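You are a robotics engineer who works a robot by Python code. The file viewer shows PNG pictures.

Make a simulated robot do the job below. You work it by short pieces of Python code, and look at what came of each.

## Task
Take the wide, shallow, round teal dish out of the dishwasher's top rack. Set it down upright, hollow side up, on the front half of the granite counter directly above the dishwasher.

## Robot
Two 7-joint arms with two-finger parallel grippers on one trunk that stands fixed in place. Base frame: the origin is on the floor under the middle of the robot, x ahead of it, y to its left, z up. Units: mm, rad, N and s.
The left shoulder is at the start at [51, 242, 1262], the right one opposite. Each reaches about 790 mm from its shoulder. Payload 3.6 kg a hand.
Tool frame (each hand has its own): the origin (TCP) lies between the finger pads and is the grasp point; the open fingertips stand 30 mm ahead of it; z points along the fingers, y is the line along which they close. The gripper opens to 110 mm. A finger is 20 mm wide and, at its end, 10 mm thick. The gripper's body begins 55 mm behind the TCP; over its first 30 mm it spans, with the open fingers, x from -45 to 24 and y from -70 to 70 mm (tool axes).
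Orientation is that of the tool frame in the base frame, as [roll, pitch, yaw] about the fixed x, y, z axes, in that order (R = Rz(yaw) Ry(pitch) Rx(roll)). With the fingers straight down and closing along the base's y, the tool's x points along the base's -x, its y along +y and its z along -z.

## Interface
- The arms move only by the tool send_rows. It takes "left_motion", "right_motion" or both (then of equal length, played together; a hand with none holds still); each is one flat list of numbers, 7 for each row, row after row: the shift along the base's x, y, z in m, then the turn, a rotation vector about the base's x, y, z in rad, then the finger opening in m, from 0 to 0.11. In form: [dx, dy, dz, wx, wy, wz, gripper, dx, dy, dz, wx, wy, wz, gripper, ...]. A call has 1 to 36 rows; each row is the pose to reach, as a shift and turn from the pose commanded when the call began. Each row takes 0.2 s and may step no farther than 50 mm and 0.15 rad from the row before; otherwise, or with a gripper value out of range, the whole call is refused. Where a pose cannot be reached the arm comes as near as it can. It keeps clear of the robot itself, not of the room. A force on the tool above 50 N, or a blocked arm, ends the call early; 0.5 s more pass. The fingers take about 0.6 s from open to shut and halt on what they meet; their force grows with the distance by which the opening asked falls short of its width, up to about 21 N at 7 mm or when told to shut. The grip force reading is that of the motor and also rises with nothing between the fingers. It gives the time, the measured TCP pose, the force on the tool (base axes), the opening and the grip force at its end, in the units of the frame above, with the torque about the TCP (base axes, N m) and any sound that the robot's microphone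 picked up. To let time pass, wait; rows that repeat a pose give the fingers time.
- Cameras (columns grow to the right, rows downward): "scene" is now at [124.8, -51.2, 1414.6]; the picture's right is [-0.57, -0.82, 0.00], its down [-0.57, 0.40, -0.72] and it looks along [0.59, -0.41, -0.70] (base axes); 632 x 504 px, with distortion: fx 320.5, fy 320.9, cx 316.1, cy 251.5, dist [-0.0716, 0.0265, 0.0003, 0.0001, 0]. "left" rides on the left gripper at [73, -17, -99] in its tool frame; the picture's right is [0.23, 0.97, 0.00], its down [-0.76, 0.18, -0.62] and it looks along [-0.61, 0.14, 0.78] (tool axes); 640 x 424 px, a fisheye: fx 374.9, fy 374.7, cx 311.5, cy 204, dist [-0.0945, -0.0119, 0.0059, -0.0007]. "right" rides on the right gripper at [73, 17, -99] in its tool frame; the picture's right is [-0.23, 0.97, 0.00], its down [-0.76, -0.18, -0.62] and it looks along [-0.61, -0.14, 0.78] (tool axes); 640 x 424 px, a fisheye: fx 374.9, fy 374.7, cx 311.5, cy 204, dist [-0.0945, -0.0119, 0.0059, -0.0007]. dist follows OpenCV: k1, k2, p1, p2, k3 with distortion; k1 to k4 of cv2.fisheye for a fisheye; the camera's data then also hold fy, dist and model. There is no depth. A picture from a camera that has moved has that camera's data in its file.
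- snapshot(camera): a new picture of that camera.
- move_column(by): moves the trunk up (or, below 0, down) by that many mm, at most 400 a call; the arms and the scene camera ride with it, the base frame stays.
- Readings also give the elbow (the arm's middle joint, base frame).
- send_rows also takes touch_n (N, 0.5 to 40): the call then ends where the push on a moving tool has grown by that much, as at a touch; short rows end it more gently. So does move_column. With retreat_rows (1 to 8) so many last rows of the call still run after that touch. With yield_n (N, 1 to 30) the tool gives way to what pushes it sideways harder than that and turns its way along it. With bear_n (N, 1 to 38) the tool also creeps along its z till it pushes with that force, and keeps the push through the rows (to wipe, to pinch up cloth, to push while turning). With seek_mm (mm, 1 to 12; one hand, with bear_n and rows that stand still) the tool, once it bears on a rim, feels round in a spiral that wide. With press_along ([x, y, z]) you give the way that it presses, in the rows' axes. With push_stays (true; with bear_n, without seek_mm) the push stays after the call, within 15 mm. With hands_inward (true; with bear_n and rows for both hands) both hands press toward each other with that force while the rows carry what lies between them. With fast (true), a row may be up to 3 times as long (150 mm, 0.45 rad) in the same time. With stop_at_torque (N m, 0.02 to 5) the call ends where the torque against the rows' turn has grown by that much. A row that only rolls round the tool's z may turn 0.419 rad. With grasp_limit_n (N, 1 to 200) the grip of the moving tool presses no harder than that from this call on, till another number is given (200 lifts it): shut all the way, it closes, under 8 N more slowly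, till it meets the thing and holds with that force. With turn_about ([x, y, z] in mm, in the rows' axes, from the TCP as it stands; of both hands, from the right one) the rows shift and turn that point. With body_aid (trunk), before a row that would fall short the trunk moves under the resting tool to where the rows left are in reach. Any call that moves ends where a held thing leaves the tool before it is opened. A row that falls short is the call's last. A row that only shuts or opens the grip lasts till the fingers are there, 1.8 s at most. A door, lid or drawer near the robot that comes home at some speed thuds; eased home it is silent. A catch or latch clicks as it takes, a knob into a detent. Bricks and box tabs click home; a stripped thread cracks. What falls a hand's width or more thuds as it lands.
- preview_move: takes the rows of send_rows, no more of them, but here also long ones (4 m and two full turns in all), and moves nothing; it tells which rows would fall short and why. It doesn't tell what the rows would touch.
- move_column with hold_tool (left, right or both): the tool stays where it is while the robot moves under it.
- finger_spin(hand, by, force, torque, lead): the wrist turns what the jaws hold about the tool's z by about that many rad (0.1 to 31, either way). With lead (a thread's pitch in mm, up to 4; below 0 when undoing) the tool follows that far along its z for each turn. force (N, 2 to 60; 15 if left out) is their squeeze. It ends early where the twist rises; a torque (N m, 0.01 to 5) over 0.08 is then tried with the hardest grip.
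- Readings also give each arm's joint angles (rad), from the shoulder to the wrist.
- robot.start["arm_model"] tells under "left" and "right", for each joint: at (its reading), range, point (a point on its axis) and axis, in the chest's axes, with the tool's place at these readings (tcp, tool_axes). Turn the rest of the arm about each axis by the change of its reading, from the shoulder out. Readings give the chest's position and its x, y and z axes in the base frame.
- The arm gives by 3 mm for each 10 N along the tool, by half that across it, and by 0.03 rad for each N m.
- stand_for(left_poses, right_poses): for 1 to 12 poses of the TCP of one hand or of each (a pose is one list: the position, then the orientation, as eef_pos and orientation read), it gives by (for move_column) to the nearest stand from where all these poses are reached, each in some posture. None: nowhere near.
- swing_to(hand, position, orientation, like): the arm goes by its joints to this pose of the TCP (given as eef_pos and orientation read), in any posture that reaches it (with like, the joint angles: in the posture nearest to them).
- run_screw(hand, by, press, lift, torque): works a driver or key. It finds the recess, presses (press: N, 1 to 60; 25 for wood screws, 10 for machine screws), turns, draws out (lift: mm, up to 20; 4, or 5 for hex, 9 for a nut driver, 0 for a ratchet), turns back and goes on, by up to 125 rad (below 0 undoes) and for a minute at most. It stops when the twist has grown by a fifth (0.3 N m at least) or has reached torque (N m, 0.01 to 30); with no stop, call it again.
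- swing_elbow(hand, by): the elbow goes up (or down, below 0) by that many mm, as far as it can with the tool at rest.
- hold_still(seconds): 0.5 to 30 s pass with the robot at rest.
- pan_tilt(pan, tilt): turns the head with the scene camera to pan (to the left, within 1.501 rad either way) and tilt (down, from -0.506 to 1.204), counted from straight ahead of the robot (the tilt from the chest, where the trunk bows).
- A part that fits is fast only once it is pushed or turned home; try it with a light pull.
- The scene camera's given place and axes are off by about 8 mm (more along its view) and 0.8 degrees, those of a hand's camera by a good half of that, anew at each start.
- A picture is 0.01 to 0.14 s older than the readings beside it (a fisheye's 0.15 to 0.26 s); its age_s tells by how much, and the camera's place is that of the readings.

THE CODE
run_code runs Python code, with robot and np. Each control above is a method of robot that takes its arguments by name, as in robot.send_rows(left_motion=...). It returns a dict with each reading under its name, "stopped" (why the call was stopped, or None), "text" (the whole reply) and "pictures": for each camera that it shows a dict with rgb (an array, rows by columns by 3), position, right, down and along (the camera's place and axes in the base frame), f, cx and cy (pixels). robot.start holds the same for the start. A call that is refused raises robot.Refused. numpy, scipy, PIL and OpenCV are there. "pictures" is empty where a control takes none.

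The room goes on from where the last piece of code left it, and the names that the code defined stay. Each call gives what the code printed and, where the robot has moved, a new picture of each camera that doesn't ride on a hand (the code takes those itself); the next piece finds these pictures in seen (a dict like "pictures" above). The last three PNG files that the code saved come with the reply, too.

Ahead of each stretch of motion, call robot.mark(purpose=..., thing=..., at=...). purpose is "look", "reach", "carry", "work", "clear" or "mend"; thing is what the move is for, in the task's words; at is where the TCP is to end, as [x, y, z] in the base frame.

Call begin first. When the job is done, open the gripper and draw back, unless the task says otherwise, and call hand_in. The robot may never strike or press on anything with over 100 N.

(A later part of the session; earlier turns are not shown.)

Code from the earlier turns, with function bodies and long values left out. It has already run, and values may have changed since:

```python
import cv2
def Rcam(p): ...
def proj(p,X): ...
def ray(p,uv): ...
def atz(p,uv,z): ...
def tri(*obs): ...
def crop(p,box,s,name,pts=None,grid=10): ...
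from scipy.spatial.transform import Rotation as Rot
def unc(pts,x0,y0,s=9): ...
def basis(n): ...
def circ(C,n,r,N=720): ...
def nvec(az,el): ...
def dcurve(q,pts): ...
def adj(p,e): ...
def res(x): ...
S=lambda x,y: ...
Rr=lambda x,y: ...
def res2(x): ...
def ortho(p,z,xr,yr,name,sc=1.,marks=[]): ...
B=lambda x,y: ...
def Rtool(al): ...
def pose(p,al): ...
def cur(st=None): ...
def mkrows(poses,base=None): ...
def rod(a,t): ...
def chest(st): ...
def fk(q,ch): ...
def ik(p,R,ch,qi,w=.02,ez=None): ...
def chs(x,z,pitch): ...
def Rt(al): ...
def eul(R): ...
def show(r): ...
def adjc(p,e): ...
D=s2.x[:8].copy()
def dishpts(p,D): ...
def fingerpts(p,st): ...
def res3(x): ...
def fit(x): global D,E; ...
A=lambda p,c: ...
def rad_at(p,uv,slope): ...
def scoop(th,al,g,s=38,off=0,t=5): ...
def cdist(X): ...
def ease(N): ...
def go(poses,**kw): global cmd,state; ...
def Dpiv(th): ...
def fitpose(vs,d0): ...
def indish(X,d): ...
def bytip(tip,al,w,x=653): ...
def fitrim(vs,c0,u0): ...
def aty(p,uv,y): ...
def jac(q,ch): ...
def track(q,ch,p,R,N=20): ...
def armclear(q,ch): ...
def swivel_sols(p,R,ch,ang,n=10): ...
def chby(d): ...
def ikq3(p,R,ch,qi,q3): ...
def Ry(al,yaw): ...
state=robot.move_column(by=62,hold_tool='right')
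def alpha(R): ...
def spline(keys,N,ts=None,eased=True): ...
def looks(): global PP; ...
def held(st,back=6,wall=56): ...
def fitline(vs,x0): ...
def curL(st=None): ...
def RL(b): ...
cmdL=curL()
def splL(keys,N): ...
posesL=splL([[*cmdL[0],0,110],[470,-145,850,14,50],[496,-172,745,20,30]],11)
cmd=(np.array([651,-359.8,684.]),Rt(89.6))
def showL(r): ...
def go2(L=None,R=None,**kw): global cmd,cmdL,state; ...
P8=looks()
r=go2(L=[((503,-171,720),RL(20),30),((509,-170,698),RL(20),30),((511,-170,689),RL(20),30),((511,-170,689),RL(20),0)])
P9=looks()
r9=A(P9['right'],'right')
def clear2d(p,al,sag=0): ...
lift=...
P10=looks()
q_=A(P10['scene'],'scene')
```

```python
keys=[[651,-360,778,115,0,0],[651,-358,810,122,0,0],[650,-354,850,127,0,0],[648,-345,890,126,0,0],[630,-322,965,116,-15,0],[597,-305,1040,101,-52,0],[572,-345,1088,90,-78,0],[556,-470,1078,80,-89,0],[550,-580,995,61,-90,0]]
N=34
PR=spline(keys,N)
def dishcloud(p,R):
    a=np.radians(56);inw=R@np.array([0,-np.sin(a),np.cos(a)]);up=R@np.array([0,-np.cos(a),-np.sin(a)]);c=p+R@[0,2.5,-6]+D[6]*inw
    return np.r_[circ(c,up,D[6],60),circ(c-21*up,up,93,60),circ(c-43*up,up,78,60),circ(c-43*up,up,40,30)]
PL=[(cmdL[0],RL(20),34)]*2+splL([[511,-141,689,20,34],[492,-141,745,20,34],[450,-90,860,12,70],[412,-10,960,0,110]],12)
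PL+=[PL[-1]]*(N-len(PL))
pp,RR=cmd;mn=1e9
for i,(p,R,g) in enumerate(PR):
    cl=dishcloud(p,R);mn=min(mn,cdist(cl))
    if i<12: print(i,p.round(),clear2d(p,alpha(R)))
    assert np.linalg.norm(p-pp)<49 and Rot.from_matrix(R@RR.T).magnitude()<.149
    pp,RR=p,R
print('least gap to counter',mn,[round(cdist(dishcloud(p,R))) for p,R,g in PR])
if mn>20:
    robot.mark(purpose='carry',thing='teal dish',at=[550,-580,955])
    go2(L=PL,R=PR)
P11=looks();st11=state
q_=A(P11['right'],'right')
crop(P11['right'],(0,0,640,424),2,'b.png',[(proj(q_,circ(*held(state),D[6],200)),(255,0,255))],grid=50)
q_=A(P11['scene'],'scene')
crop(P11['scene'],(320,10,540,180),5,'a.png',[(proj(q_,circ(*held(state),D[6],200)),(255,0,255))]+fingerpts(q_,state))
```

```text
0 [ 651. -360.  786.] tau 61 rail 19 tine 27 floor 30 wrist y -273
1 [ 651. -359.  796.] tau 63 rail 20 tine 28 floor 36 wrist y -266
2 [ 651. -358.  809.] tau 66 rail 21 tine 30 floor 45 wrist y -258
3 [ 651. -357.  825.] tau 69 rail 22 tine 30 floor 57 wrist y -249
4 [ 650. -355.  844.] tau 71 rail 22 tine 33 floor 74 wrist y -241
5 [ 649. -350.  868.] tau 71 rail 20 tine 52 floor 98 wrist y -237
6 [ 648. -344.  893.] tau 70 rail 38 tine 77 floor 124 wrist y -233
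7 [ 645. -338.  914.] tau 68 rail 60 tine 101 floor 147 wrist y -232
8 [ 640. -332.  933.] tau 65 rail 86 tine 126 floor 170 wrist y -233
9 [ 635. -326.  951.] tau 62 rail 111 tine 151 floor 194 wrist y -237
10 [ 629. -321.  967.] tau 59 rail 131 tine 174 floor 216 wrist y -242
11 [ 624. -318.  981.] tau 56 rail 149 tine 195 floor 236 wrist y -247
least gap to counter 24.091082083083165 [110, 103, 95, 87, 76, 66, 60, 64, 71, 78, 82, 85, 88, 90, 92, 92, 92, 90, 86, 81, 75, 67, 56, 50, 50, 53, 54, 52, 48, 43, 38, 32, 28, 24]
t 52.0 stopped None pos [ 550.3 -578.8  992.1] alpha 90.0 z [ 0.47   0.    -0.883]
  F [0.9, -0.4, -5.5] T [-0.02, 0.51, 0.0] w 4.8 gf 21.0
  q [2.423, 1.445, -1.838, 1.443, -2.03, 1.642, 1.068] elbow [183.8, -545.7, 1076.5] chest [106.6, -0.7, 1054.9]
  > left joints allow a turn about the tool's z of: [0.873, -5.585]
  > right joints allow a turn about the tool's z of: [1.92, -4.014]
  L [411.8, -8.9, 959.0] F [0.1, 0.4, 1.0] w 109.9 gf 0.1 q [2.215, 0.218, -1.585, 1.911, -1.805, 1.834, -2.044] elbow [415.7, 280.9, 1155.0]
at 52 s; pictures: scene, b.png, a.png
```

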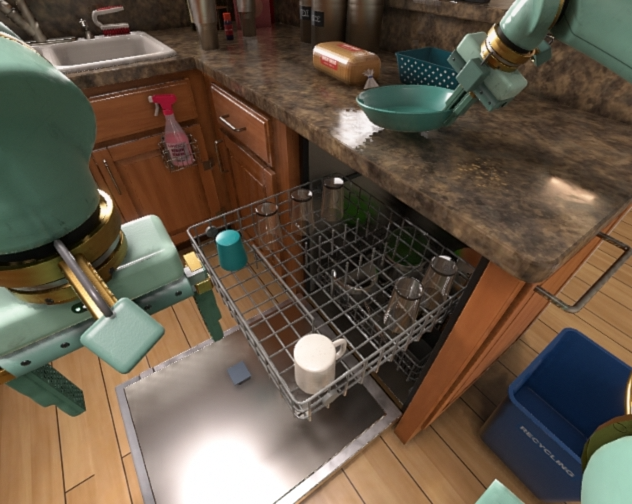

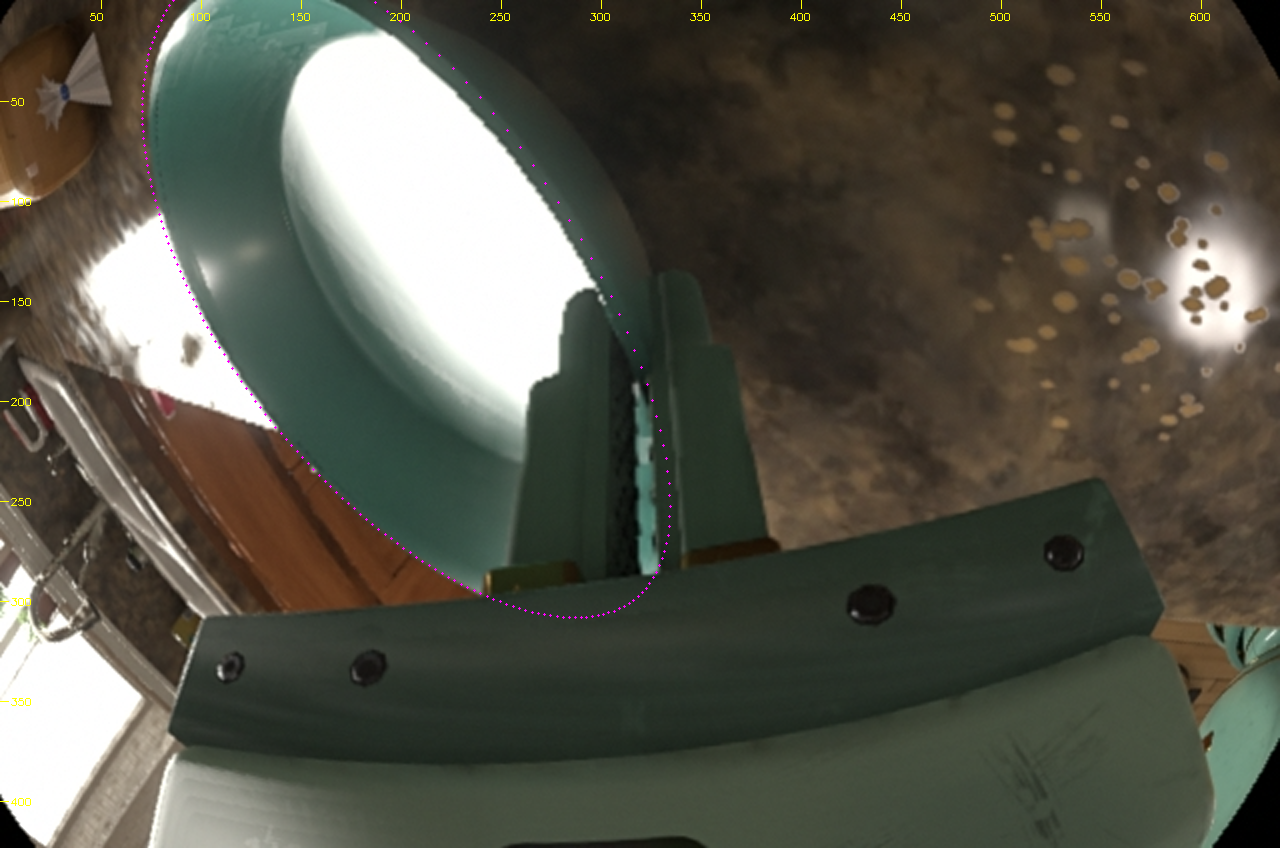

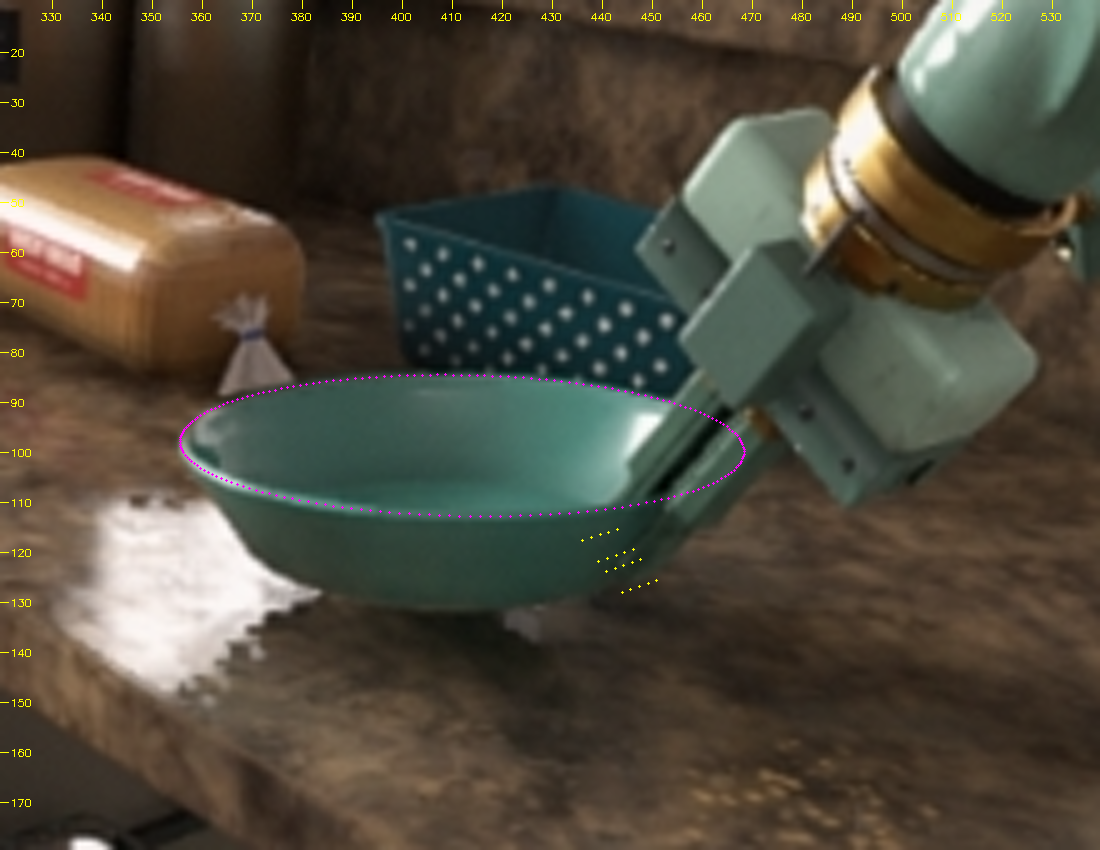

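```python
robot.mark(purpose='carry',thing='teal dish',at=[550,-580,955])
go2(R=[((550,-580,z),Ry(a,-90),0) for z,a in [(981,57.5),(968,55.5),(962,55.5),(958,55.6),(955,55.8),(952.5,56),(950,56),(947.5,56)]],touch_n=4.5)
print(held(state))
```

```text
t 54.5 stopped stopped in row 7 (right hand): the force on the tool changed by as much as was asked; the commanded pose now lies on the row's line, as far along as the tool got pos [ 550.9 -579.3  954.5] alpha 90.1 z [ 0.562 -0.002 -0.827]
  F [0.0, -0.5, -1.9] T [-0.04, 0.42, -0.03] w 4.8 gf 21.0
  q [2.33, 1.543, -1.845, 1.559, -1.958, 1.374, 1.196] elbow [156.5, -555.6, 1058.3] chest [106.4, -0.5, 1054.9]
  > right joints allow a turn about the tool's z of: [1.745, -4.189]
  > stopped in row 7 (right hand): the force on the tool changed by as much as was asked; the commanded pose now lies on the row's line, as far along as the tool got
  L [411.5, -8.7, 959.0] F [0.3, 0.0, 0.6] w 109.9 gf 0.1 q [2.215, 0.218, -1.585, 1.911, -1.805, 1.834, -2.044] elbow [415.7, 280.9, 1155.0]
(array([ 652.309, -579.418,  958.399]), array([-0.003,  0.001,  1.   ]))
at 54 s; pictures: scene
```

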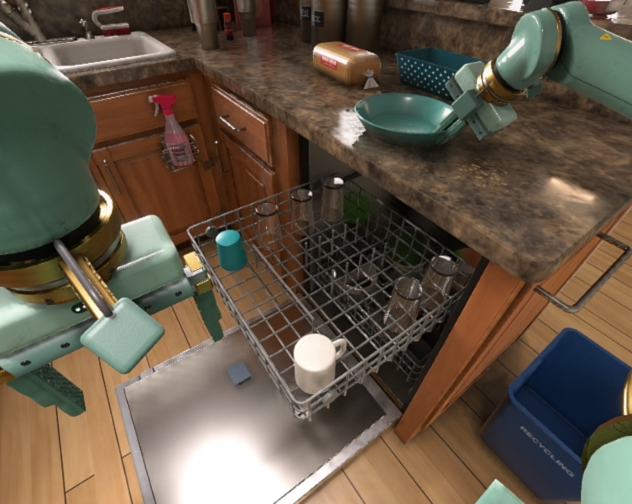

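```python
p,R=cmd;zt=R[:,2];yt=R[:,1]
end=p-125*zt+[0,0,25]
robot.mark(purpose='clear',thing='teal dish',at=[float(v) for v in end])
go2(R=[(p,R,17),(p-6*zt-1*yt,R,17),(p-22*zt-1.5*yt,R,17),(p-48*zt-1.5*yt,R,24),(p-82*zt+[0,0,8],R,50),(p-112*zt+[0,0,19],R,80),(end,R,80)])
P12=looks()
q_=A(P12['scene'],'scene')
crop(P12['scene'],(320,10,540,180),5,'a.png',[(proj(q_,circ(np.array([652.3,-579.4,958.8]),np.array([0,0,1.]),D[6],120)),(255,0,255))])
ortho(q_,916,(200,1200),(-1100,-300),'b.png',1,[(652,-579,76)])
crop(P12['scene'],(170,160,480,430),3,'c.png',[(proj(q_,[[457.2,-220.3,664.8],[453.7,-450.8,690.8],[840.8,-332,704.3],[839.4,-438.7,705.2],[901.8,-140.5,687.2]]),(255,0,0))],grid=50)
```

```text
t 57.4 stopped None pos [ 479.9 -581.  1082.2] alpha 90.1 z [ 0.551 -0.001 -0.834]
  F [-0.1, 0.3, -0.5] T [0.03, -0.01, -0.03] w 79.7 gf 0.1
  q [2.482, 1.578, -1.534, 1.588, -2.238, 2.009, 0.913] elbow [146.8, -555.6, 1062.8] chest [106.1, -0.3, 1054.9]
  > right joints allow a turn about the tool's z of: [2.094, -3.84]
  L [411.3, -8.6, 959.2] F [-0.5, -0.2, 0.5] w 109.9 gf 0.1 q [2.215, 0.218, -1.585, 1.911, -1.805, 1.834, -2.044] elbow [415.7, 280.9, 1155.0]
at 57 s; pictures: scene, a.png, b.png, c.png
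```

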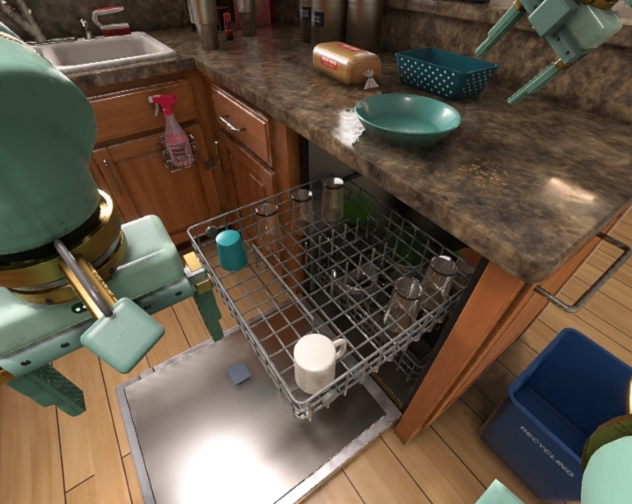

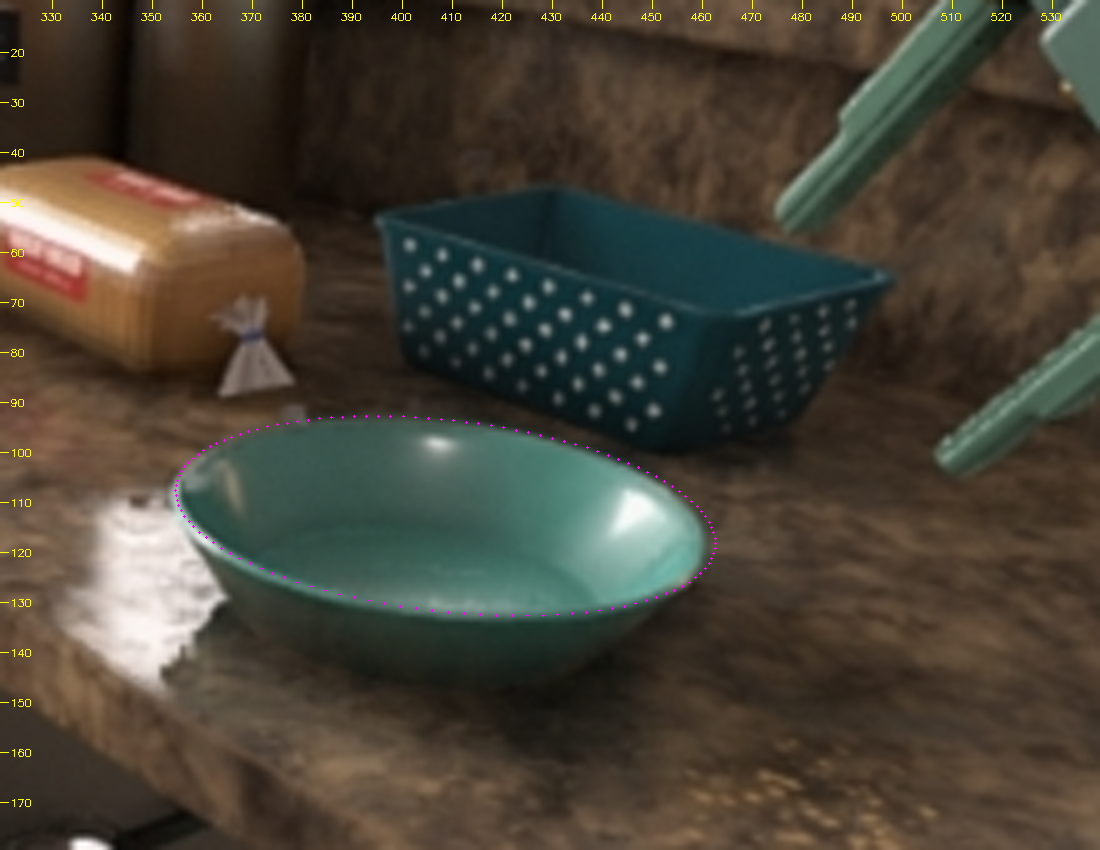

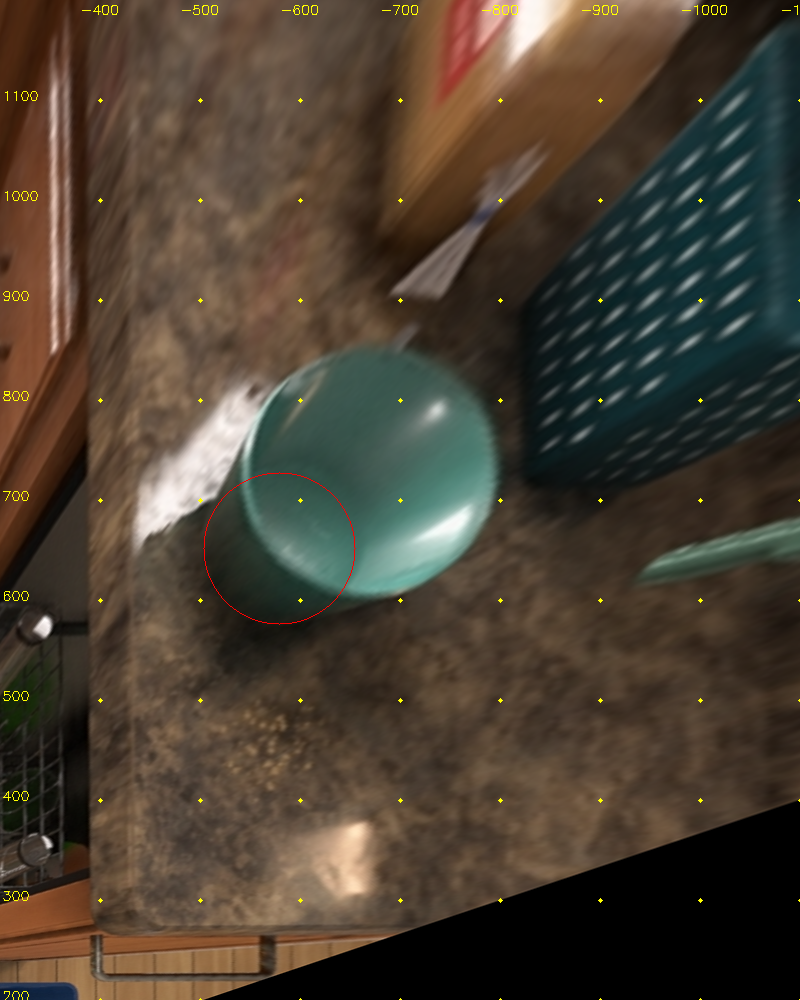

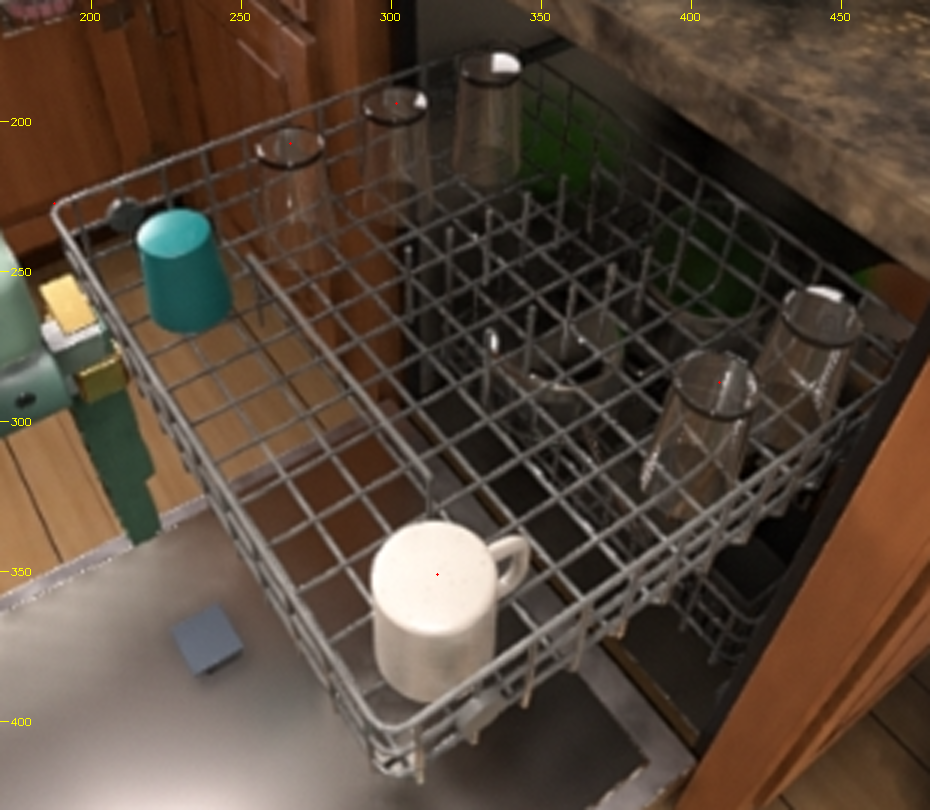

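Request:
hand_in()

```text
Handed in.
```

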